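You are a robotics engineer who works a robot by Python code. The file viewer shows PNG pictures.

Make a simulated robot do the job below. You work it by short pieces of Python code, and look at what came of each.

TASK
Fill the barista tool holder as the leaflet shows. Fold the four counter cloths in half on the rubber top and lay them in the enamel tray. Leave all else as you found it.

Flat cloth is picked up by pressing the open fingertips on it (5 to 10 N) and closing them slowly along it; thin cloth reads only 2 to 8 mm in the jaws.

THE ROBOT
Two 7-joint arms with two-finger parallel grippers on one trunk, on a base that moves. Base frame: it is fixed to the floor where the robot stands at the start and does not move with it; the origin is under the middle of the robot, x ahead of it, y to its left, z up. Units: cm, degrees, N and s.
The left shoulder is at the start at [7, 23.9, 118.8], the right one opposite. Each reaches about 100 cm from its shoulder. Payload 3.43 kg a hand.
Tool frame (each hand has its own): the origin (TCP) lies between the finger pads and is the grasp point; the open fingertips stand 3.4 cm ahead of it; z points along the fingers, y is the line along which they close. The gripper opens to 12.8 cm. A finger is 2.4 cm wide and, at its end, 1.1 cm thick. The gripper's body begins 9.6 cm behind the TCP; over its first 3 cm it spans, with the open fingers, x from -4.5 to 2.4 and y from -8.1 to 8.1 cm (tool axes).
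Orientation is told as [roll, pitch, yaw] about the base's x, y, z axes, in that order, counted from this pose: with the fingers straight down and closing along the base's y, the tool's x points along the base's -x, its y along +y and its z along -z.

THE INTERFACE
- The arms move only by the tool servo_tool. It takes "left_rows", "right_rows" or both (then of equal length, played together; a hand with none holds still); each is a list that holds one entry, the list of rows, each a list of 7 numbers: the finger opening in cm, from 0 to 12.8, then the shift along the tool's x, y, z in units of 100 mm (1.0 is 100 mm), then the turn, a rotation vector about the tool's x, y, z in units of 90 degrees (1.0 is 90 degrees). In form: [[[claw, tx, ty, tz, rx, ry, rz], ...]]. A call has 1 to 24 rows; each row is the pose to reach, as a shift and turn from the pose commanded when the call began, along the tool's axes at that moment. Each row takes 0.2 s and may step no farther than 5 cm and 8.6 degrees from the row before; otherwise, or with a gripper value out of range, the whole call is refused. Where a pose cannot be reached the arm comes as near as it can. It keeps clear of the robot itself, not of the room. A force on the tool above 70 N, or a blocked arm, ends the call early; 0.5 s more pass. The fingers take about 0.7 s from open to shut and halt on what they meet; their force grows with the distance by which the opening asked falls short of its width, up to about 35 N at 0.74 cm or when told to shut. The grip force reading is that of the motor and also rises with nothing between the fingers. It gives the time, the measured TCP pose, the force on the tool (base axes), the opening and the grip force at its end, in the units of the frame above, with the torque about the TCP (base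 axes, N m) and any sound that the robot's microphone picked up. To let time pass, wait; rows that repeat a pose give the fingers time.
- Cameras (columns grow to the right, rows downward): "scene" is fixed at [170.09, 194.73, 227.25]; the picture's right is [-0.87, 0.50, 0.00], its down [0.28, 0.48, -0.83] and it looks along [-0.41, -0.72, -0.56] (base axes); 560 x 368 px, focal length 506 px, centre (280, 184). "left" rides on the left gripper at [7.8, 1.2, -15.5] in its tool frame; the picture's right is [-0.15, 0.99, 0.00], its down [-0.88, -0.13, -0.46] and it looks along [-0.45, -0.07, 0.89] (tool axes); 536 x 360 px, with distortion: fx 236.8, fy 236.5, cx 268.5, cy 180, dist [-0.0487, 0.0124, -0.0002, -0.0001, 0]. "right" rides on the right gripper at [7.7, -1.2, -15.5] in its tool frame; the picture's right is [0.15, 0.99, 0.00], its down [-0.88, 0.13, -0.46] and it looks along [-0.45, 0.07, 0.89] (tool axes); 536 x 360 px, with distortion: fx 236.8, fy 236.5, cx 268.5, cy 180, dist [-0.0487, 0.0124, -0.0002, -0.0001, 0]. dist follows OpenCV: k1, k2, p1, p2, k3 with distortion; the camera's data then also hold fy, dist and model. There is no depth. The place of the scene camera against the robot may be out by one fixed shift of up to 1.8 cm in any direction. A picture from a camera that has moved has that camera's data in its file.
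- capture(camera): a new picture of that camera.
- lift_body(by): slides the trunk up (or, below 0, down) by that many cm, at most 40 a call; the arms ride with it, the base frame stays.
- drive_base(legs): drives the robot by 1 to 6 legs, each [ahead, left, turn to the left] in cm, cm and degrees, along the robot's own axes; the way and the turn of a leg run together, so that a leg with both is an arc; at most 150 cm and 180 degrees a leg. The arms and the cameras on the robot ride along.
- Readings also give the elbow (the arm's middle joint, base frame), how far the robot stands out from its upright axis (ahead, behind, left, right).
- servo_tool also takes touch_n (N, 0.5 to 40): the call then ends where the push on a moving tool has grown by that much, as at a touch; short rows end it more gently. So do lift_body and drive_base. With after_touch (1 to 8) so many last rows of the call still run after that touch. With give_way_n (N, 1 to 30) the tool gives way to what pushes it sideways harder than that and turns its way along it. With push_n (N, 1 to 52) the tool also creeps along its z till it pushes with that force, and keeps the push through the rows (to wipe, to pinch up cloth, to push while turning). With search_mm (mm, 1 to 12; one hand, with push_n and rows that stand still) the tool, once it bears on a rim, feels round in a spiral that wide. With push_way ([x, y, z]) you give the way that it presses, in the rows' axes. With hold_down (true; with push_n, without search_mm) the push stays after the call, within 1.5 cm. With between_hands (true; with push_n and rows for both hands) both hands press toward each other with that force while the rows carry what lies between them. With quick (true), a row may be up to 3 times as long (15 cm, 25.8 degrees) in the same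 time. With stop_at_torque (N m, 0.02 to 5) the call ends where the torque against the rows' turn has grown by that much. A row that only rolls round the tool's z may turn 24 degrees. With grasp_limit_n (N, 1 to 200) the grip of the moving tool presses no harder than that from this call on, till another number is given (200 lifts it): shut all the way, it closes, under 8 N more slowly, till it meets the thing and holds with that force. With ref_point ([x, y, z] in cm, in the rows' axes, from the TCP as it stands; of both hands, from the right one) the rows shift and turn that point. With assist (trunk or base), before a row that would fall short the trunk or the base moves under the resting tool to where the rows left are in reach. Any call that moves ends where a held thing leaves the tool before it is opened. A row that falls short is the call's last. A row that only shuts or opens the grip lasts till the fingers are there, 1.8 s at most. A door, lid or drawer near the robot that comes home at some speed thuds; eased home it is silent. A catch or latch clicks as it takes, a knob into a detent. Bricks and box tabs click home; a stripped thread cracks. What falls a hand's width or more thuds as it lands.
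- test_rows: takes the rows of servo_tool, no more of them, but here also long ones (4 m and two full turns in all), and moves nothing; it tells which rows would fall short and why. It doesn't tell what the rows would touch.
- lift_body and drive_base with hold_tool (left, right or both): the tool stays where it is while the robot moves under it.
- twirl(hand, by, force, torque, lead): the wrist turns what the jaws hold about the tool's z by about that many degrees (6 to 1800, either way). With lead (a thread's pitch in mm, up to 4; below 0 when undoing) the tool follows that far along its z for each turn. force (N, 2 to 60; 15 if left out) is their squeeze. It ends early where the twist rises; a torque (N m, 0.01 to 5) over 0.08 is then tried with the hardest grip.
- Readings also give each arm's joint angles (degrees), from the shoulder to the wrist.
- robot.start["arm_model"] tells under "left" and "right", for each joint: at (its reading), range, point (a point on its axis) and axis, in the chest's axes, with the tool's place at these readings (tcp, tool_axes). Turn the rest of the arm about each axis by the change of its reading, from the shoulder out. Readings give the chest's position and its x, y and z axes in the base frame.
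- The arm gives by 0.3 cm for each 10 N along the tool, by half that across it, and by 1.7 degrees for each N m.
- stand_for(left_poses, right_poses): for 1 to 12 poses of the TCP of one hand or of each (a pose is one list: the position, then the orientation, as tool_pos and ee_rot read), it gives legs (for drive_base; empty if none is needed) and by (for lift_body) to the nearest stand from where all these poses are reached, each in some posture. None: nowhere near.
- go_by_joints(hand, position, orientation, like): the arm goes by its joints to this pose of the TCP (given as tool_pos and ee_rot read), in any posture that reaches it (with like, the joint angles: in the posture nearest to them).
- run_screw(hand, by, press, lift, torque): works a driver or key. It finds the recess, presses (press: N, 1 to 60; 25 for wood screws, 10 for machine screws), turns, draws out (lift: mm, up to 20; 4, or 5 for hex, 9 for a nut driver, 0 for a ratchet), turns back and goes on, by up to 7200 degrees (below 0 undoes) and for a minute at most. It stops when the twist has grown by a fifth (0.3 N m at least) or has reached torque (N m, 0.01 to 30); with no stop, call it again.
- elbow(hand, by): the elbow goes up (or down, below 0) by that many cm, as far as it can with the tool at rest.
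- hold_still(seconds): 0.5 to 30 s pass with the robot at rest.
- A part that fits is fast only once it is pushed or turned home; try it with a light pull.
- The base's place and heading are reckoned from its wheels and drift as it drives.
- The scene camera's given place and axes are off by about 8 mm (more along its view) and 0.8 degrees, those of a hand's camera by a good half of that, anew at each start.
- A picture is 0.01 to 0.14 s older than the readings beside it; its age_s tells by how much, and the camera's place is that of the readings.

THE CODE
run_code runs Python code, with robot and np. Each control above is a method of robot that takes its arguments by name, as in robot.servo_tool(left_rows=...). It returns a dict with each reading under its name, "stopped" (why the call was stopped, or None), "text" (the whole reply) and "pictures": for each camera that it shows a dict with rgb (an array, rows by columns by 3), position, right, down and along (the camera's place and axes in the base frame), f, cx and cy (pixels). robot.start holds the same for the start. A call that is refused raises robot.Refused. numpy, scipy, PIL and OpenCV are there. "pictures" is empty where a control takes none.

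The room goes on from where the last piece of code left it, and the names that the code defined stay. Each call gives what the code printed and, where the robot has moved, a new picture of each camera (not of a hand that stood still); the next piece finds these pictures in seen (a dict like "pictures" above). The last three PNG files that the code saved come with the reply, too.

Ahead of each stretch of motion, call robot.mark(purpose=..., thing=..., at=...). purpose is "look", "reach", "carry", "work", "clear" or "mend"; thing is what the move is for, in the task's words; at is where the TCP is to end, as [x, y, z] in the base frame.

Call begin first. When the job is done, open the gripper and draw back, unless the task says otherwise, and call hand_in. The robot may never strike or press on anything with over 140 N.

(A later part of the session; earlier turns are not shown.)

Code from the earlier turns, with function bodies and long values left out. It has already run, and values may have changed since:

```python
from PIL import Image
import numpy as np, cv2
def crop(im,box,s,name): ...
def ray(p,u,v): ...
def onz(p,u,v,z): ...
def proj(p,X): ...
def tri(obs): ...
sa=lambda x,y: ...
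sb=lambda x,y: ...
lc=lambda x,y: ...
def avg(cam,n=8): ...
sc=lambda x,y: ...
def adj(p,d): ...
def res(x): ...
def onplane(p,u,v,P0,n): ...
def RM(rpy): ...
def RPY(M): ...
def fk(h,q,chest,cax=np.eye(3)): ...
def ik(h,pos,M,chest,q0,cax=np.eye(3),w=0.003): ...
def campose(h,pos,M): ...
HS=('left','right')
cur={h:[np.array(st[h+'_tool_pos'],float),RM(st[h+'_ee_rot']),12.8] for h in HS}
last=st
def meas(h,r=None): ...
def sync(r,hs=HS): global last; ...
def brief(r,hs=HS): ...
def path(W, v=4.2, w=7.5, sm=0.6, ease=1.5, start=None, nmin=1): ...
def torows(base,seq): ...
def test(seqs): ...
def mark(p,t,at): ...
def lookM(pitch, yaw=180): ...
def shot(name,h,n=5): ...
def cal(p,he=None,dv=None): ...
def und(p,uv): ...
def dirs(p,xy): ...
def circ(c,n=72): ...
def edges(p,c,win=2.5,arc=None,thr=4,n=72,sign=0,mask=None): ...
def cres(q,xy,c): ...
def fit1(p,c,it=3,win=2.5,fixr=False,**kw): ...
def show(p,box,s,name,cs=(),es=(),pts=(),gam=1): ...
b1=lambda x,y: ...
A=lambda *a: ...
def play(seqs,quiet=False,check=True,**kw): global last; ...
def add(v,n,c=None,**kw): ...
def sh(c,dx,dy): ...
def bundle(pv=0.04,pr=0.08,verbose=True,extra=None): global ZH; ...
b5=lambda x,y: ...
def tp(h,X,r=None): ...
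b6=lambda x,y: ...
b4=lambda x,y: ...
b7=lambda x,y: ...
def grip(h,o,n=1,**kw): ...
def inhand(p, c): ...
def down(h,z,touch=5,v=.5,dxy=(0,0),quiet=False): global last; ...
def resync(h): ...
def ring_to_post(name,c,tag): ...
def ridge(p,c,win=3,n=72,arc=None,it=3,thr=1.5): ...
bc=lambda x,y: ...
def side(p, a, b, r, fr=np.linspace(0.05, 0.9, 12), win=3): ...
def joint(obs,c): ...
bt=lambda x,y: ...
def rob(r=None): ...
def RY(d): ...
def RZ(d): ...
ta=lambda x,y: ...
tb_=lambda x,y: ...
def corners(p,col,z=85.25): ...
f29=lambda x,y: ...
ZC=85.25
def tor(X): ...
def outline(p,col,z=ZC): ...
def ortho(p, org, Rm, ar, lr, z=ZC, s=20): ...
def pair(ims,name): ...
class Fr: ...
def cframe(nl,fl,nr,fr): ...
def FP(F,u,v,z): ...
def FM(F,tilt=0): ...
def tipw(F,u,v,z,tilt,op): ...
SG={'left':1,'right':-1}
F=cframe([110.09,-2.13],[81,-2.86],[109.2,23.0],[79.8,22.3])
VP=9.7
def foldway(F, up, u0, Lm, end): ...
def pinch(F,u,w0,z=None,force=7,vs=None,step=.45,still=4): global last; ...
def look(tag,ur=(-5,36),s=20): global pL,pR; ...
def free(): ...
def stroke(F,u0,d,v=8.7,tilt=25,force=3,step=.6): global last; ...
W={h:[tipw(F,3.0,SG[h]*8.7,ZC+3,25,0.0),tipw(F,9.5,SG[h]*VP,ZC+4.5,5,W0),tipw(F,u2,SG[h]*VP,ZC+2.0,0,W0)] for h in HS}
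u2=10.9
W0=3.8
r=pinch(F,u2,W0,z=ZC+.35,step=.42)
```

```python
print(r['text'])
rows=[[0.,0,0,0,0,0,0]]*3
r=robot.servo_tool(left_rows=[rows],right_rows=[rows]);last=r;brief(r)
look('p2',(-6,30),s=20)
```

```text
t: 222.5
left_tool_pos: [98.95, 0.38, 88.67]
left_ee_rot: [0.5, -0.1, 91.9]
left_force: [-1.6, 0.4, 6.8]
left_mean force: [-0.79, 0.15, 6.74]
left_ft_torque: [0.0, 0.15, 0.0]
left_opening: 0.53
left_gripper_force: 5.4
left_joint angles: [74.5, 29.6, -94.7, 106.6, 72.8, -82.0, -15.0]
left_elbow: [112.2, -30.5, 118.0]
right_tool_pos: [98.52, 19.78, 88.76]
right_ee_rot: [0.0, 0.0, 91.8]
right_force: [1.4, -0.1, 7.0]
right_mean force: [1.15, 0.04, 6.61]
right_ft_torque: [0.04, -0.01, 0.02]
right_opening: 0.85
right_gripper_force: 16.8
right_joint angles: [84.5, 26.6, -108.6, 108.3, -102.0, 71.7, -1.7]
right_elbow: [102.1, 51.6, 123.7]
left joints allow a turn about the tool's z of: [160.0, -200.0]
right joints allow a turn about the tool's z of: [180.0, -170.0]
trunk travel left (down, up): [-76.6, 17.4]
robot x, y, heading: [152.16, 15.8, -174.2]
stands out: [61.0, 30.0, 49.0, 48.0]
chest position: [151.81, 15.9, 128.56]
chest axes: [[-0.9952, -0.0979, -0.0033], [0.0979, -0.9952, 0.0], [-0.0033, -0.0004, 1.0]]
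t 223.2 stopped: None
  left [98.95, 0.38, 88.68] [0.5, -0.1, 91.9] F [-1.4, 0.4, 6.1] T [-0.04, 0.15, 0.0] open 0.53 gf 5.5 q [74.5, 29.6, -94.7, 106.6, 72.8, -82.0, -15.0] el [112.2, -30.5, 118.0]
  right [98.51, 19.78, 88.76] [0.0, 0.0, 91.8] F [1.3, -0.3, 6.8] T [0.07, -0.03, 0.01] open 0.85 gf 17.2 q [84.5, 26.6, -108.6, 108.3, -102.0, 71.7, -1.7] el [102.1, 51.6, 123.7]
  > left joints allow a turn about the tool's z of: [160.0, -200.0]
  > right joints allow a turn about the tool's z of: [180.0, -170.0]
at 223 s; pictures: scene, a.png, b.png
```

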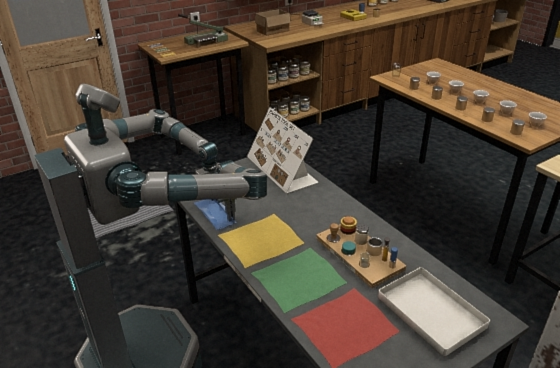

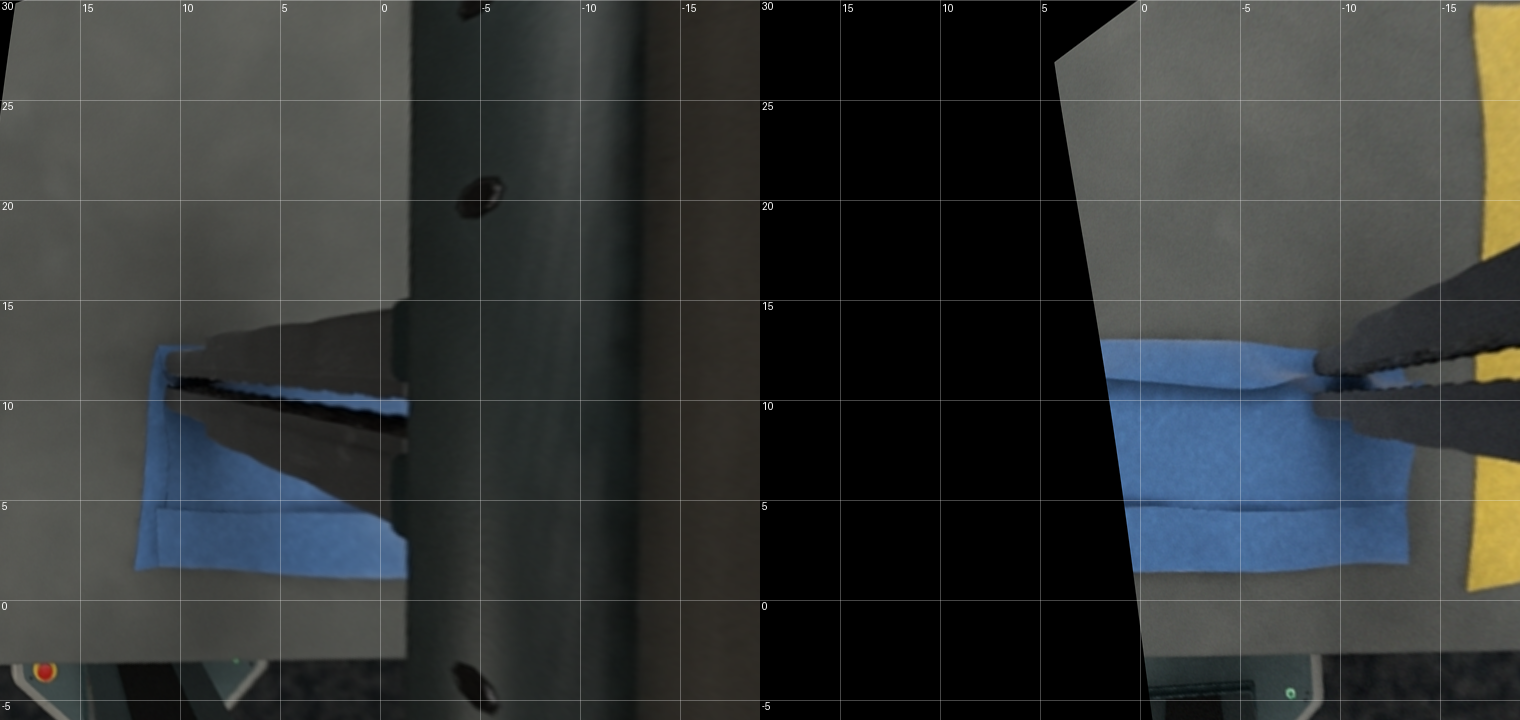

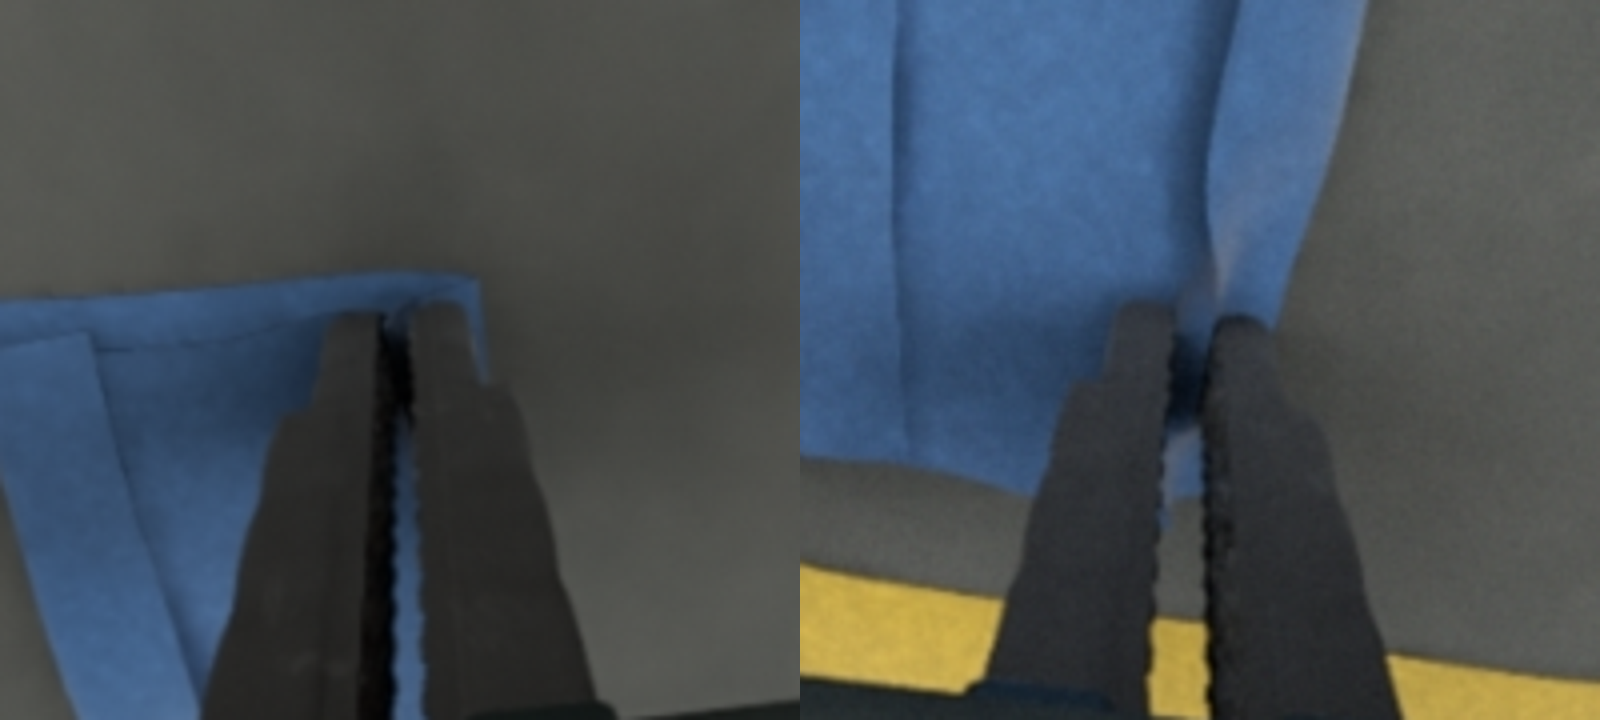

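```python
rows=[[.85,0,0,0,0,0,0],[0.,0,0,0,0,0,0],[0.,0,0,0,0,0,0]]
r=robot.servo_tool(left_rows=[rows],right_rows=[rows]);last=r;brief(r)
look('p2',(-6,30),s=20)
```

```text
t 225.7 stopped: None
  left [98.85, 0.4, 88.75] [0.3, -0.2, 91.9] F [-0.2, 0.1, 0.7] T [-0.02, 0.02, -0.01] open 0.25 gf 34.9 q [74.6, 29.6, -94.5, 106.5, 73.1, -82.1, -15.1] el [112.2, -30.5, 118.0]
  right [98.48, 19.83, 89.13] [0.0, -0.1, 91.7] F [-1.0, 0.5, 2.4] T [-0.04, -0.06, 0.0] open 0.29 gf 35.1 q [84.8, 26.8, -108.3, 108.6, -101.7, 72.1, -1.6] el [102.1, 51.7, 124.0]
  > left joints allow a turn about the tool's z of: [160.0, -200.0]
  > right joints allow a turn about the tool's z of: [180.0, -170.0]
at 226 s; pictures: scene, right, a.png, b.png
```

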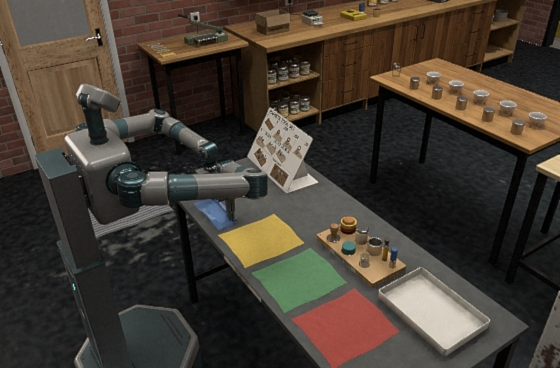

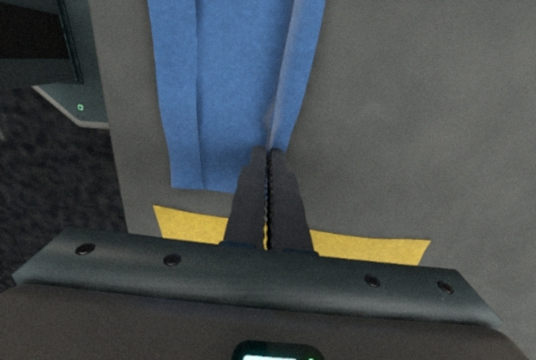

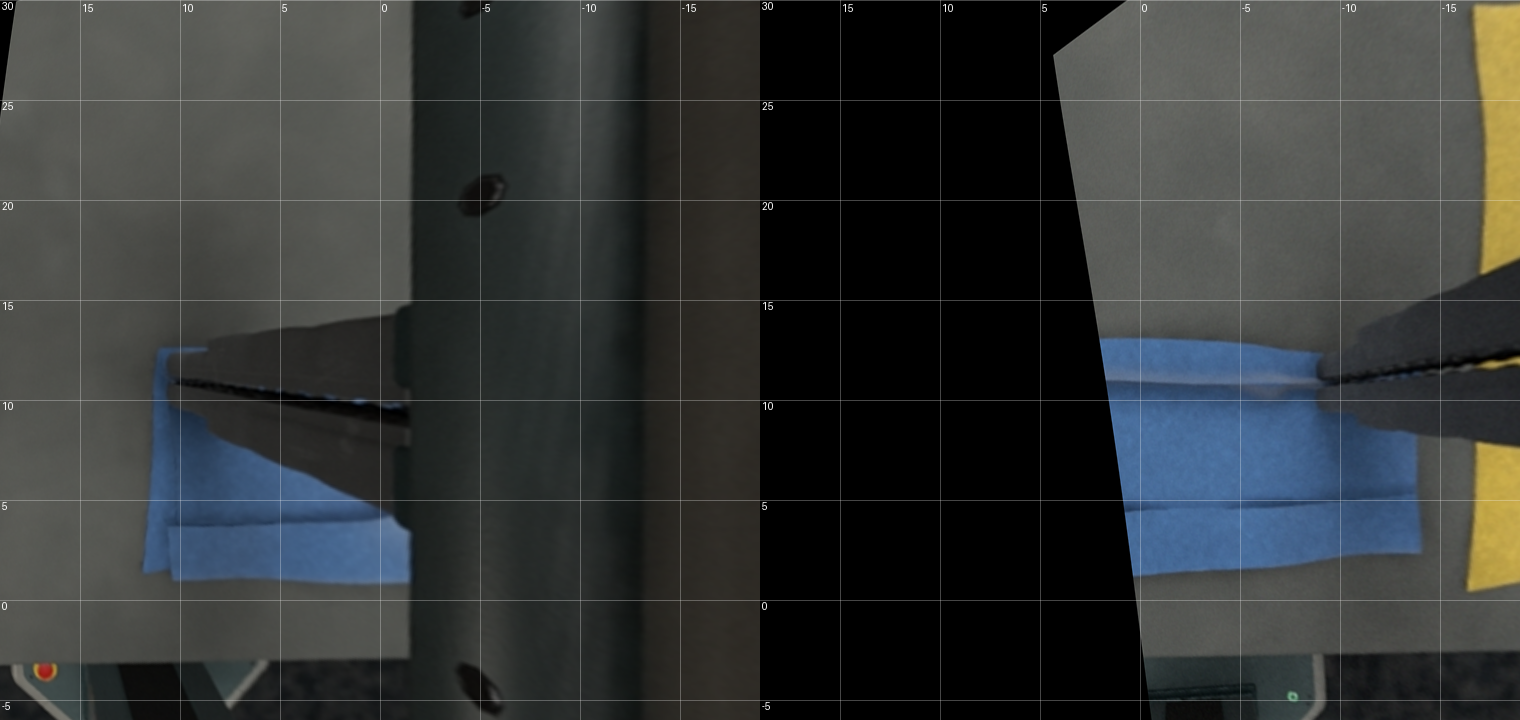

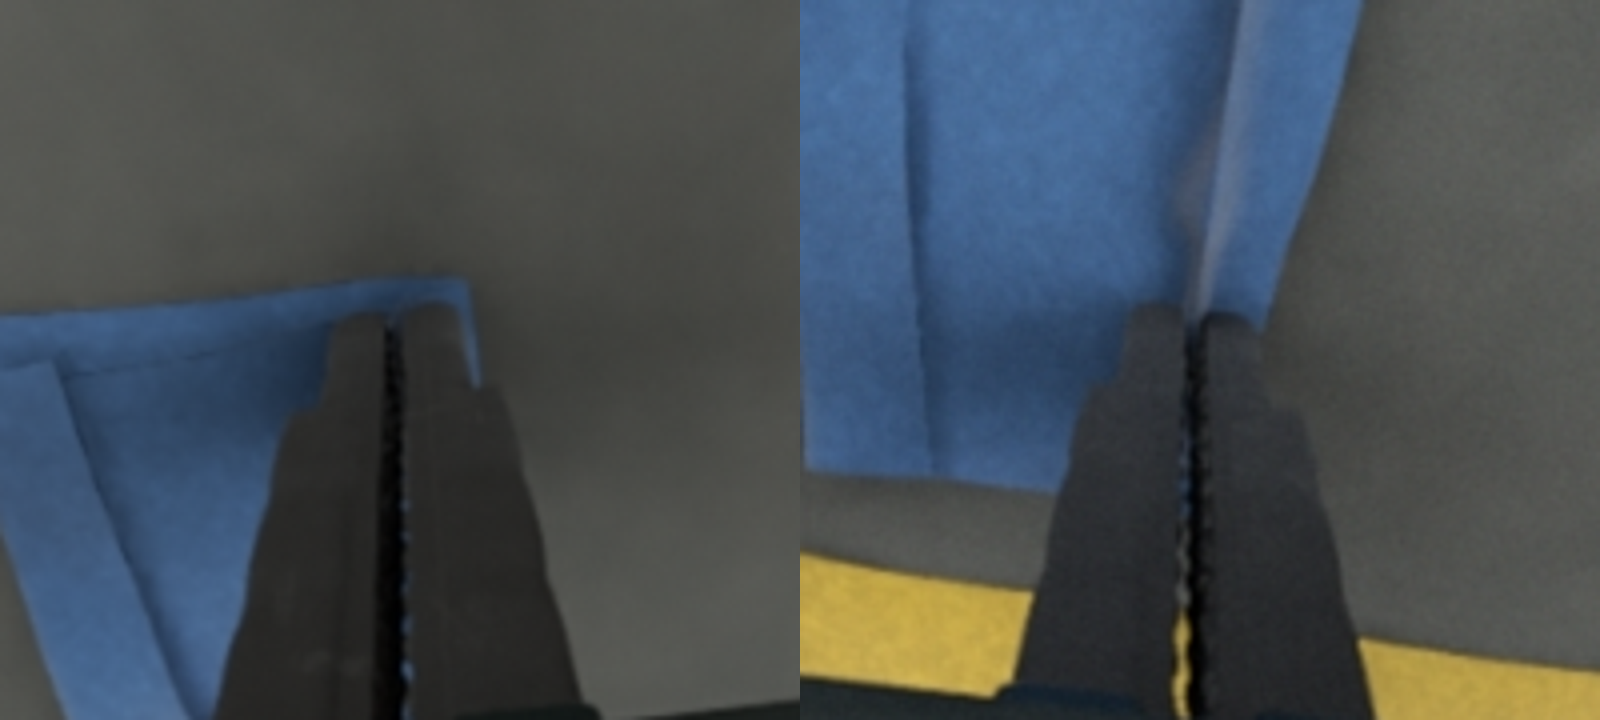

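```python
free()
for h in HS:cur[h][2]=0
W={h:[tipw(F,9.0,SG[h]*VP,ZC+8,0,0),tipw(F,10.5,SG[h]*VP,ZC+22,0,0)] for h in HS}
mark('carry','blue counter cloth',W['left'][-1][0])
play(path(W,v=2.2))
pL=shot('hl','left',3);pR=shot('hr','right',3)
S3=avg('scene',4);crop(S3['rgb'],(170,140,290,250),9,'c.png')
pair([Image.fromarray(p['rgb']).crop((170,0,370,250)).resize((800,1000),Image.BICUBIC) for p in(pL,pR)],'b.png')
```

```text
t 229.0 stopped: None
  left [99.64, 0.36, 110.25] [-0.1, 0.1, 91.9] F [0.1, -0.1, -0.4] T [0.03, 0.01, -0.05] open 0.25 gf 35.2 q [91.7, 30.6, -83.3, 112.4, 94.1, -96.5, -11.6] el [111.2, -31.3, 130.11]
  right [98.86, 19.69, 109.96] [0.0, 0.1, 92.2] F [0.0, 0.0, 0.5] T [-0.02, 0.0, 0.0] open 0.29 gf 34.8 q [101.8, 29.2, -96.7, 113.8, -81.2, 84.9, -2.9] el [103.1, 53.3, 136.2]
  > left joints allow a turn about the tool's z of: [160.0, -180.0]
  > right joints allow a turn about the tool's z of: [180.0, -170.0]
at 230 s; pictures: scene, right, left, c.png, b.png
```

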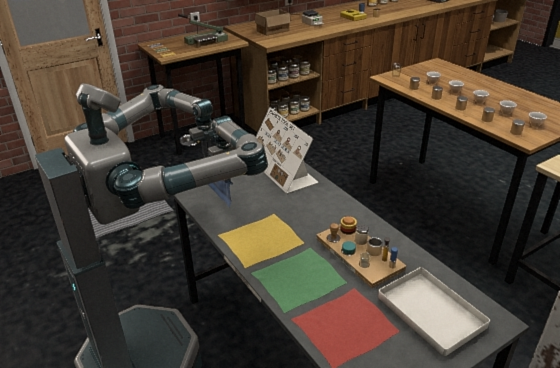

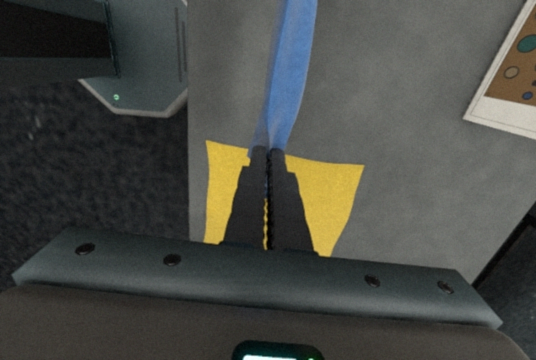

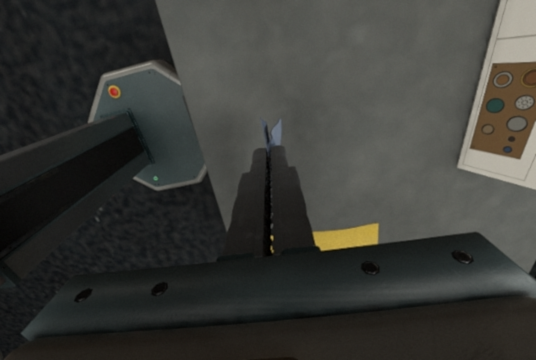

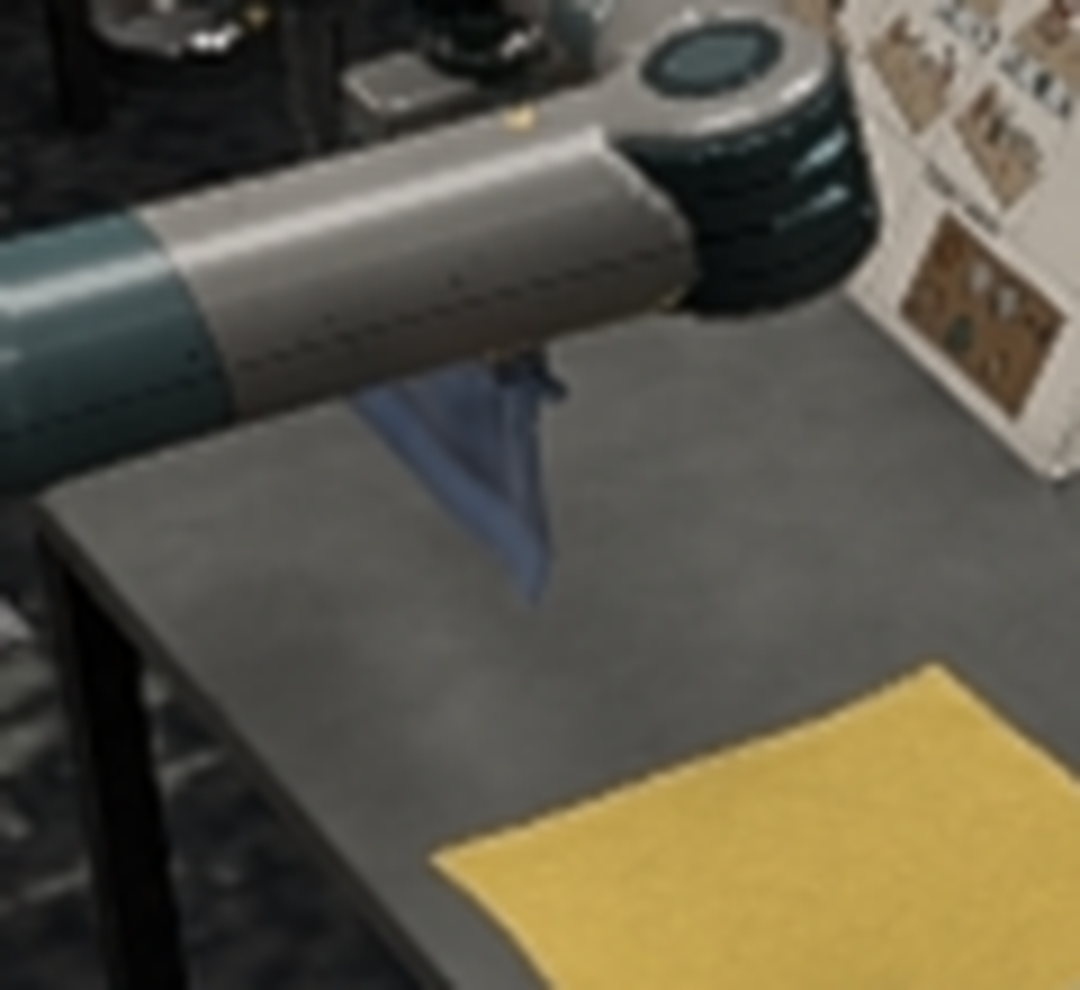

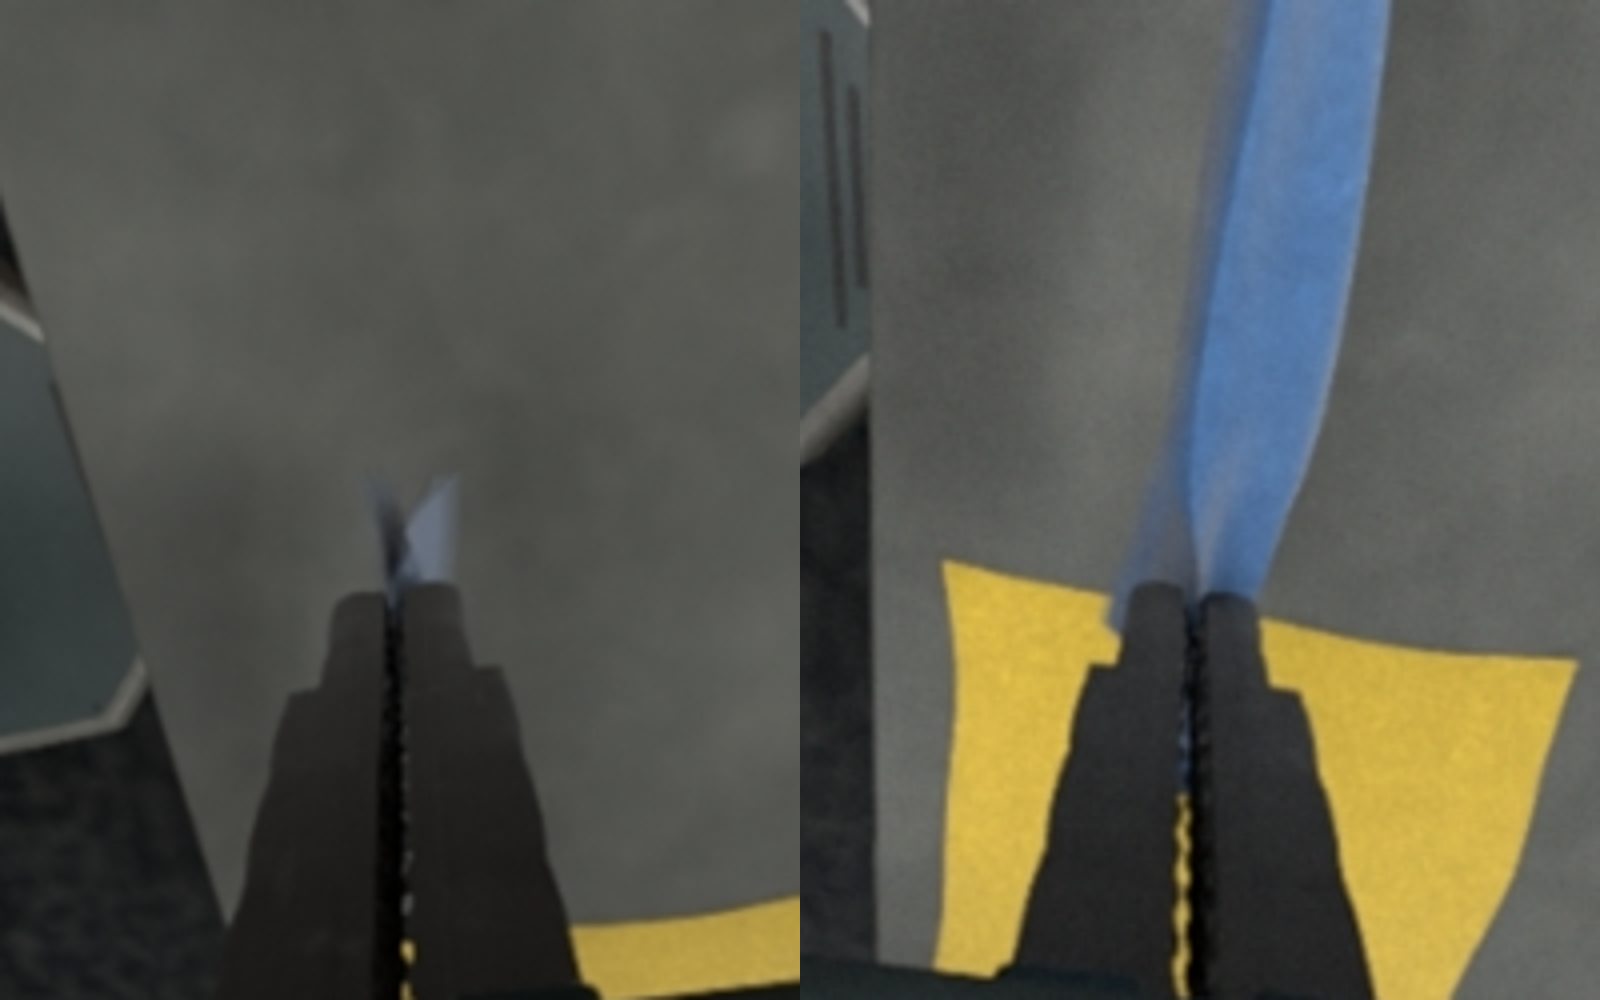

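```python
def goto(x,y,hd):
    x0,y0,h0=last['robot x, y, heading'];dh=(hd-h0+180)%360-180;d=RZ(h0+dh/2).T@A(x-x0,y-y0,0)
    g={h:cur[h][2] for h in HS}
    r=robot.drive_base(legs=[[float(d[0]),float(d[1]),float(dh)]]);sync(r);print('base',r['robot x, y, heading'],'stopped',r['stopped'],[l for l in r['text'].split('\n') if 'cut' in l or 'bump' in l or 'sound' in l],r['left_opening'],r['right_opening'],r['t']);return r
mark('carry','blue counter cloth',[76,100,110])
goto(128.8,106.4,182.3)
pL=shot('tl','left',3);pR=shot('tr','right',3)
o,Rz=rob()
pair([ortho(p,o,Rz,(45,90),(-30,20),z=88.85,s=15) for p in(pL,pR)],'a.png')
```

```text
base [130.4, 105.95, -179.2] stopped None [] 0.25 0.29 235.6
at 237 s; pictures: scene, right, left, a.png
```

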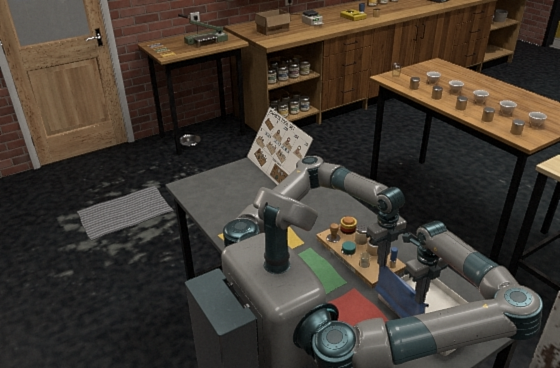

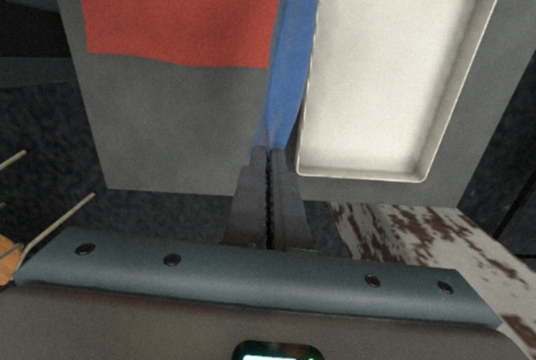

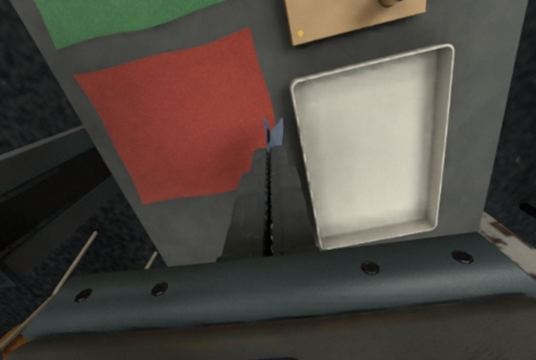

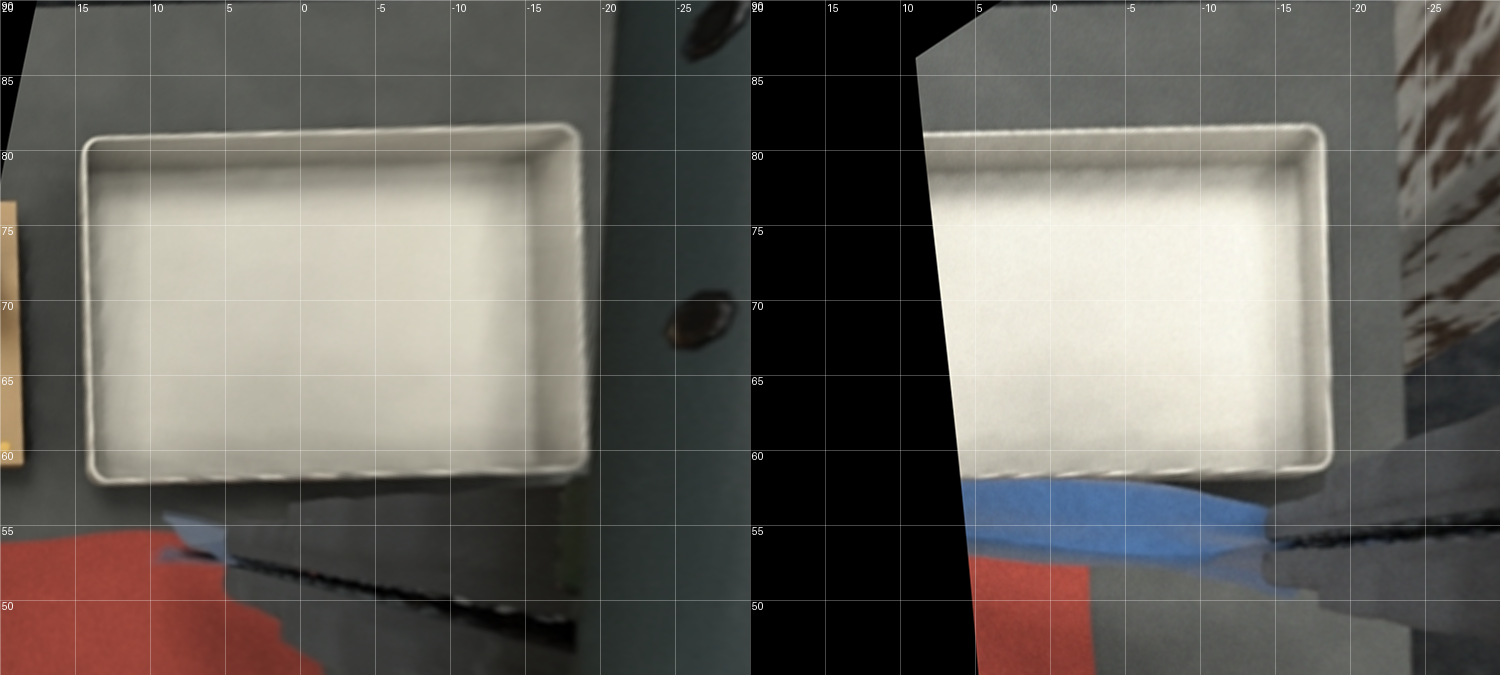

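```python
def tframe(an,l,rot):
    o,Rz=rob();T=Fr();T.yaw=last['robot x, y, heading'][2]+rot;T.R=RZ(T.yaw);T.o=o+Rz@A(an,l,0);return T
T=tframe(58.35,-2.4,1.6);print(T.o,T.yaw)
for h in HS:cur[h][2]=0
ZF=85.45
def lay(T,zf,dv,half,uend=17.3,hang=13.3):
    u0=uend-hang-1.5
    W={h:[tipw(T,u0-1,dv+SG[h]*half,ZC+21,0,0),tipw(T,u0,dv+SG[h]*half,zf+hang+1.2,0,0),tipw(T,uend-2.5,dv+SG[h]*half,zf+3.0,0,0),tipw(T,uend,dv+SG[h]*half,zf+1.0,0,0)] for h in HS}
    return W
half=np.linalg.norm((cur['left'][0]-cur['right'][0])[:2])/2;print(half)
W=lay(T,ZF,1.3,half)
mark('carry','blue counter cloth',W['left'][-1][0])
play(path(W,v=[2.2,1.8,1.6,1.2]))
def lookT(tag,z=None):
    global pL,pR
    pL=shot(tag+'l','left',3);pR=shot(tag+'r','right',3)
    pair([ortho(p,T.o,T.R,(-3,27),(-19,19),z=z or ZF+.3,s=20) for p in(pL,pR)],'a.png')
    pair([Image.fromarray(p['rgb']).crop((60,40,360,250)).resize((800,560),Image.BICUBIC) for p in(pL,pR)],'b.png')
lookT('t1')
```

```text
[ 72.02 107.54   0.  ] -177.6
9.683896426542363
t 241.5 stopped: None
  left [55.14, 95.94, 89.88] [0.0, 0.1, 92.2] F [0.6, 0.3, 2.0] T [-0.02, 0.1, -0.02] open 0.25 gf 34.8 q [77.2, 12.5, -88.9, 56.4, 80.2, -81.6, -44.2] el [82.0, 75.4, 119.3]
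  right [54.39, 115.28, 89.83] [0.1, 0.2, 92.3] F [0.2, 0.2, 0.9] T [-0.05, 0.03, 0.0] open 0.29 gf 34.8 q [82.2, 12.8, -100.7, 55.7, -89.5, 75.0, -47.9] el [80.6, 135.8, 122.3]
  > left joints allow a turn about the tool's z of: [120.0, -220.0]
  > right joints allow a turn about the tool's z of: [220.0, -120.0]
at 242 s; pictures: scene, right, left, a.png, b.png
```

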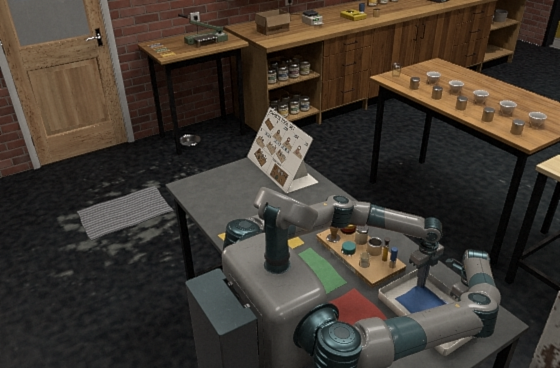

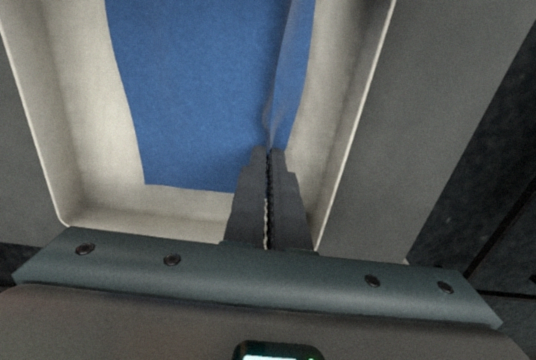

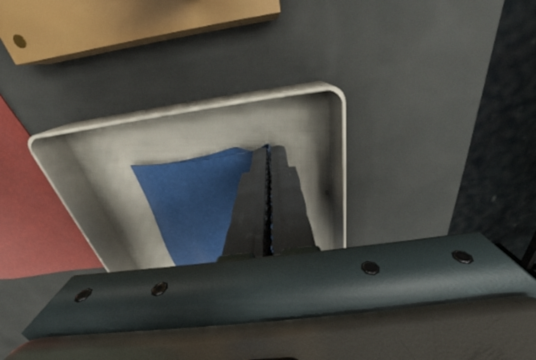

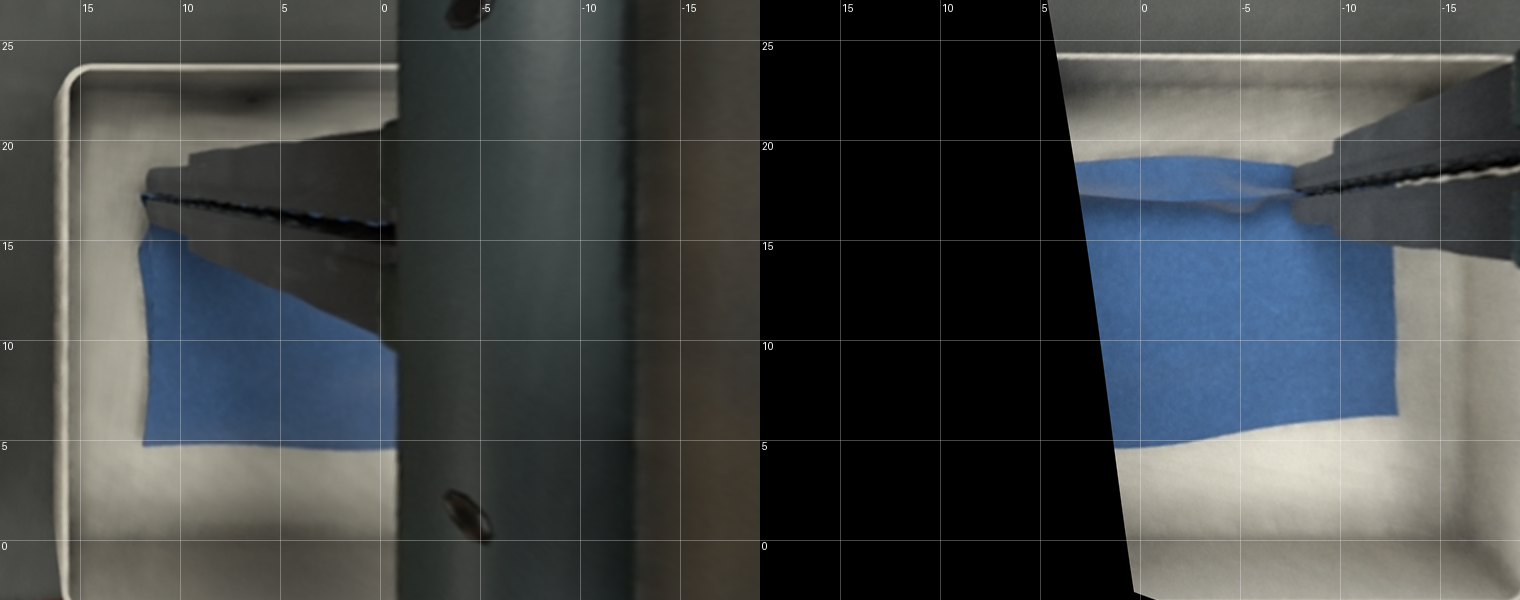

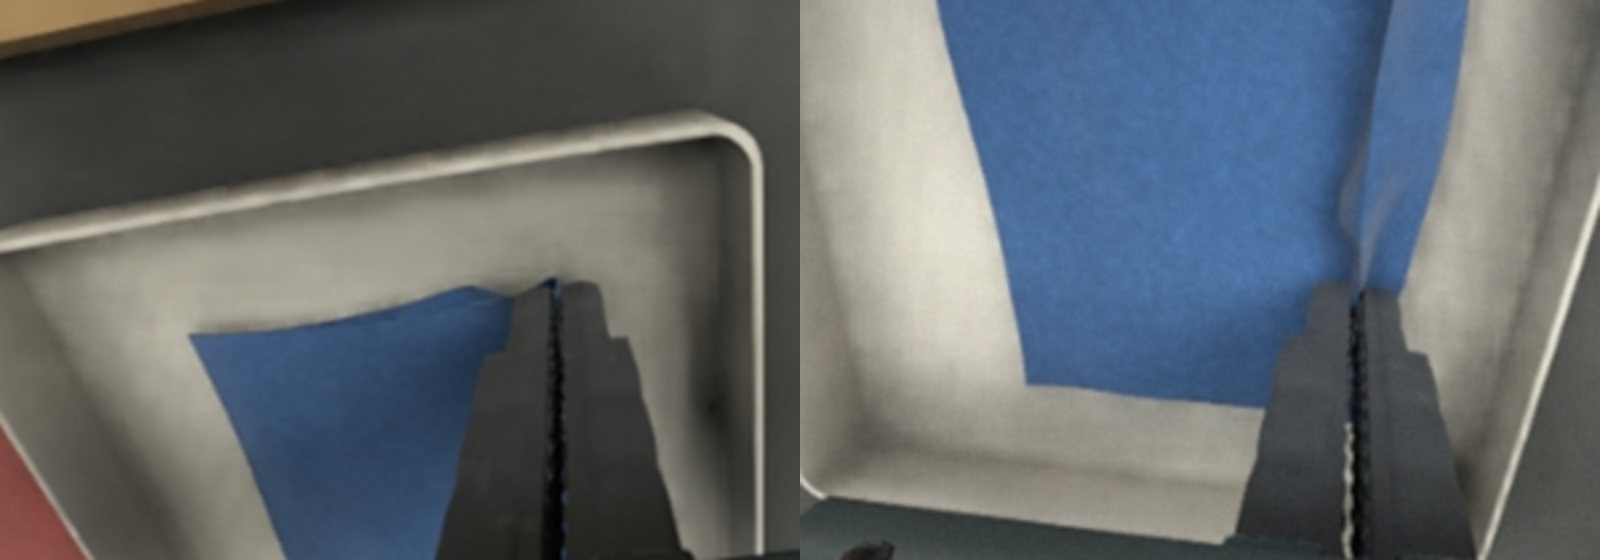

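```python
def release(T,dv,half,zf,uend=17.3):
    play({h:[(cur[h][0],cur[h][1],2.6)] for h in HS},check=False,quiet=True)
    W={h:[tipw(T,uend+.3,dv+SG[h]*half,zf+6,0,3.5),tipw(T,8,dv+SG[h]*(half+2),ZC+24,0,10)] for h in HS}
    play(path(W,v=[2,4]))
mark('clear','blue counter cloth',tipw(T,8,13,ZC+24,0,0)[0])
release(T,1.3,half,ZF)
lookT('t2')
crop(pL['rgb'],(170,70,370,260),6,'b.png',) if False else None
S3=avg('scene',4);crop(S3['rgb'],(370,255,500,365),9,'c.png')
```

```text
t 245.4 stopped: None
  left [64.52, 94.38, 112.65] [0.2, 0.0, 92.4] F [0.2, 0.0, -0.4] T [-0.01, 0.04, -0.02] open 9.97 gf 0.1 q [94.3, 25.1, -84.0, 87.8, 93.2, -97.7, -25.2] el [83.6, 66.4, 131.7]
  right [63.54, 117.67, 112.64] [-0.1, 0.1, 92.3] F [-0.2, 0.7, 0.0] T [-0.12, -0.02, 0.0] open 10.0 gf 0.1 q [101.6, 26.3, -95.7, 86.8, -79.7, 89.8, -31.5] el [83.4, 145.5, 136.0]
  > left joints allow a turn about the tool's z of: [140.0, -200.0]
  > right joints allow a turn about the tool's z of: [210.0, -140.0]
at 245 s; pictures: scene, right, left, a.png, b.png, c.png
```

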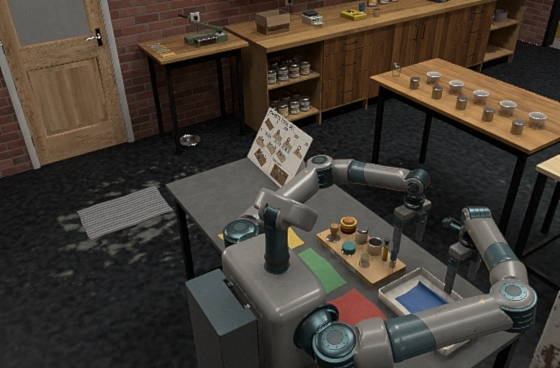

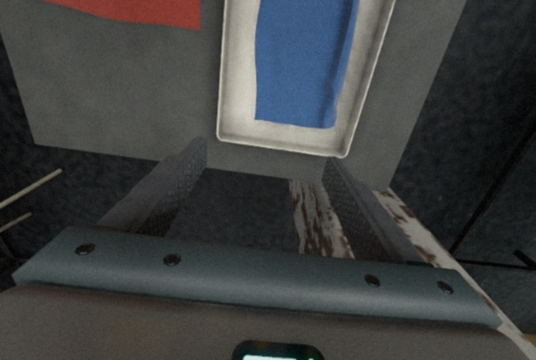

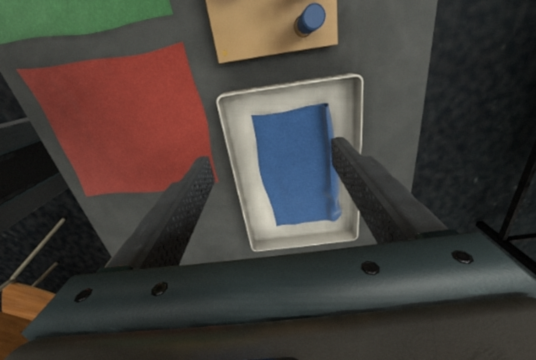

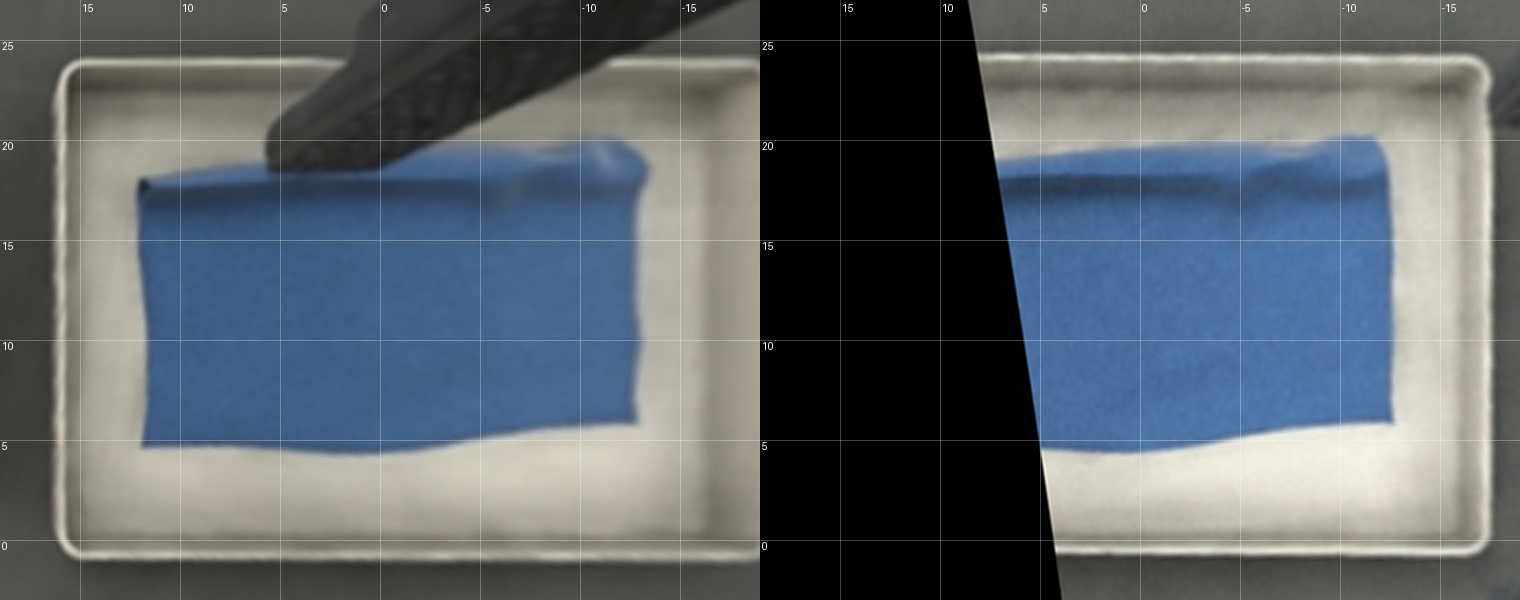

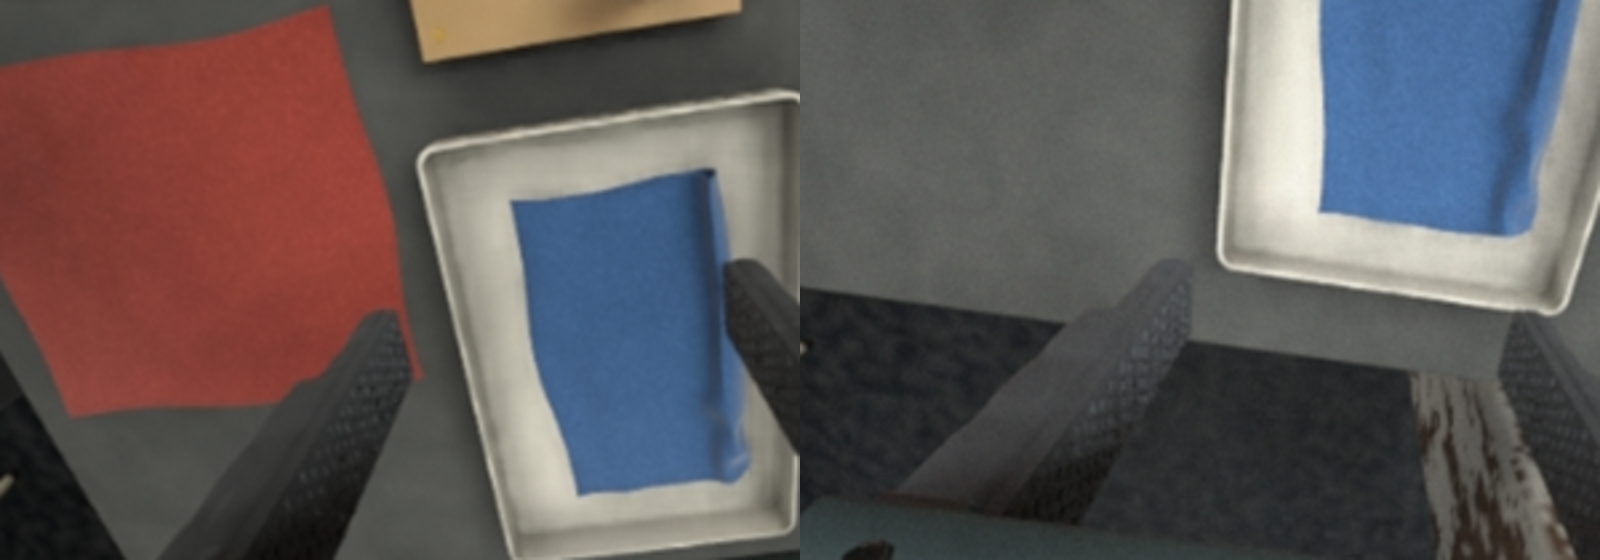

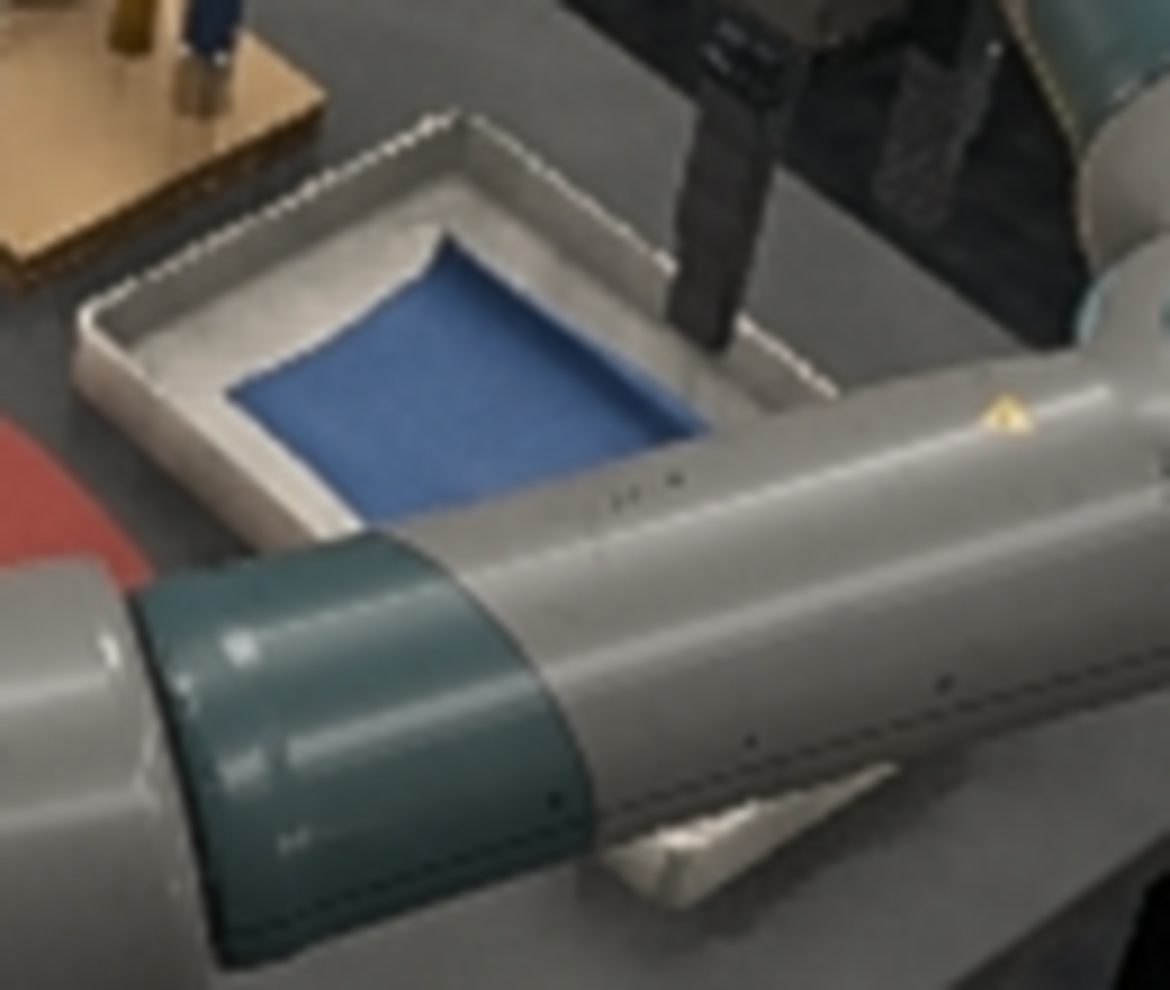

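```python
mark('reach','yellow counter cloth',[84,28,89])
goto(151.8,39.3,182.3)
pL=shot('yl','left',3);pR=shot('yr','right',3)
o,Rz=rob()
pair([ortho(p,o,Rz,(35,82),(-21,21),s=18) for p in(pL,pR)],'a.png')
```

```text
base [150.9, 39.85, -178.8] stopped None [] 9.97 10.0 249.7
at 250 s; pictures: scene, right, left, a.png
```

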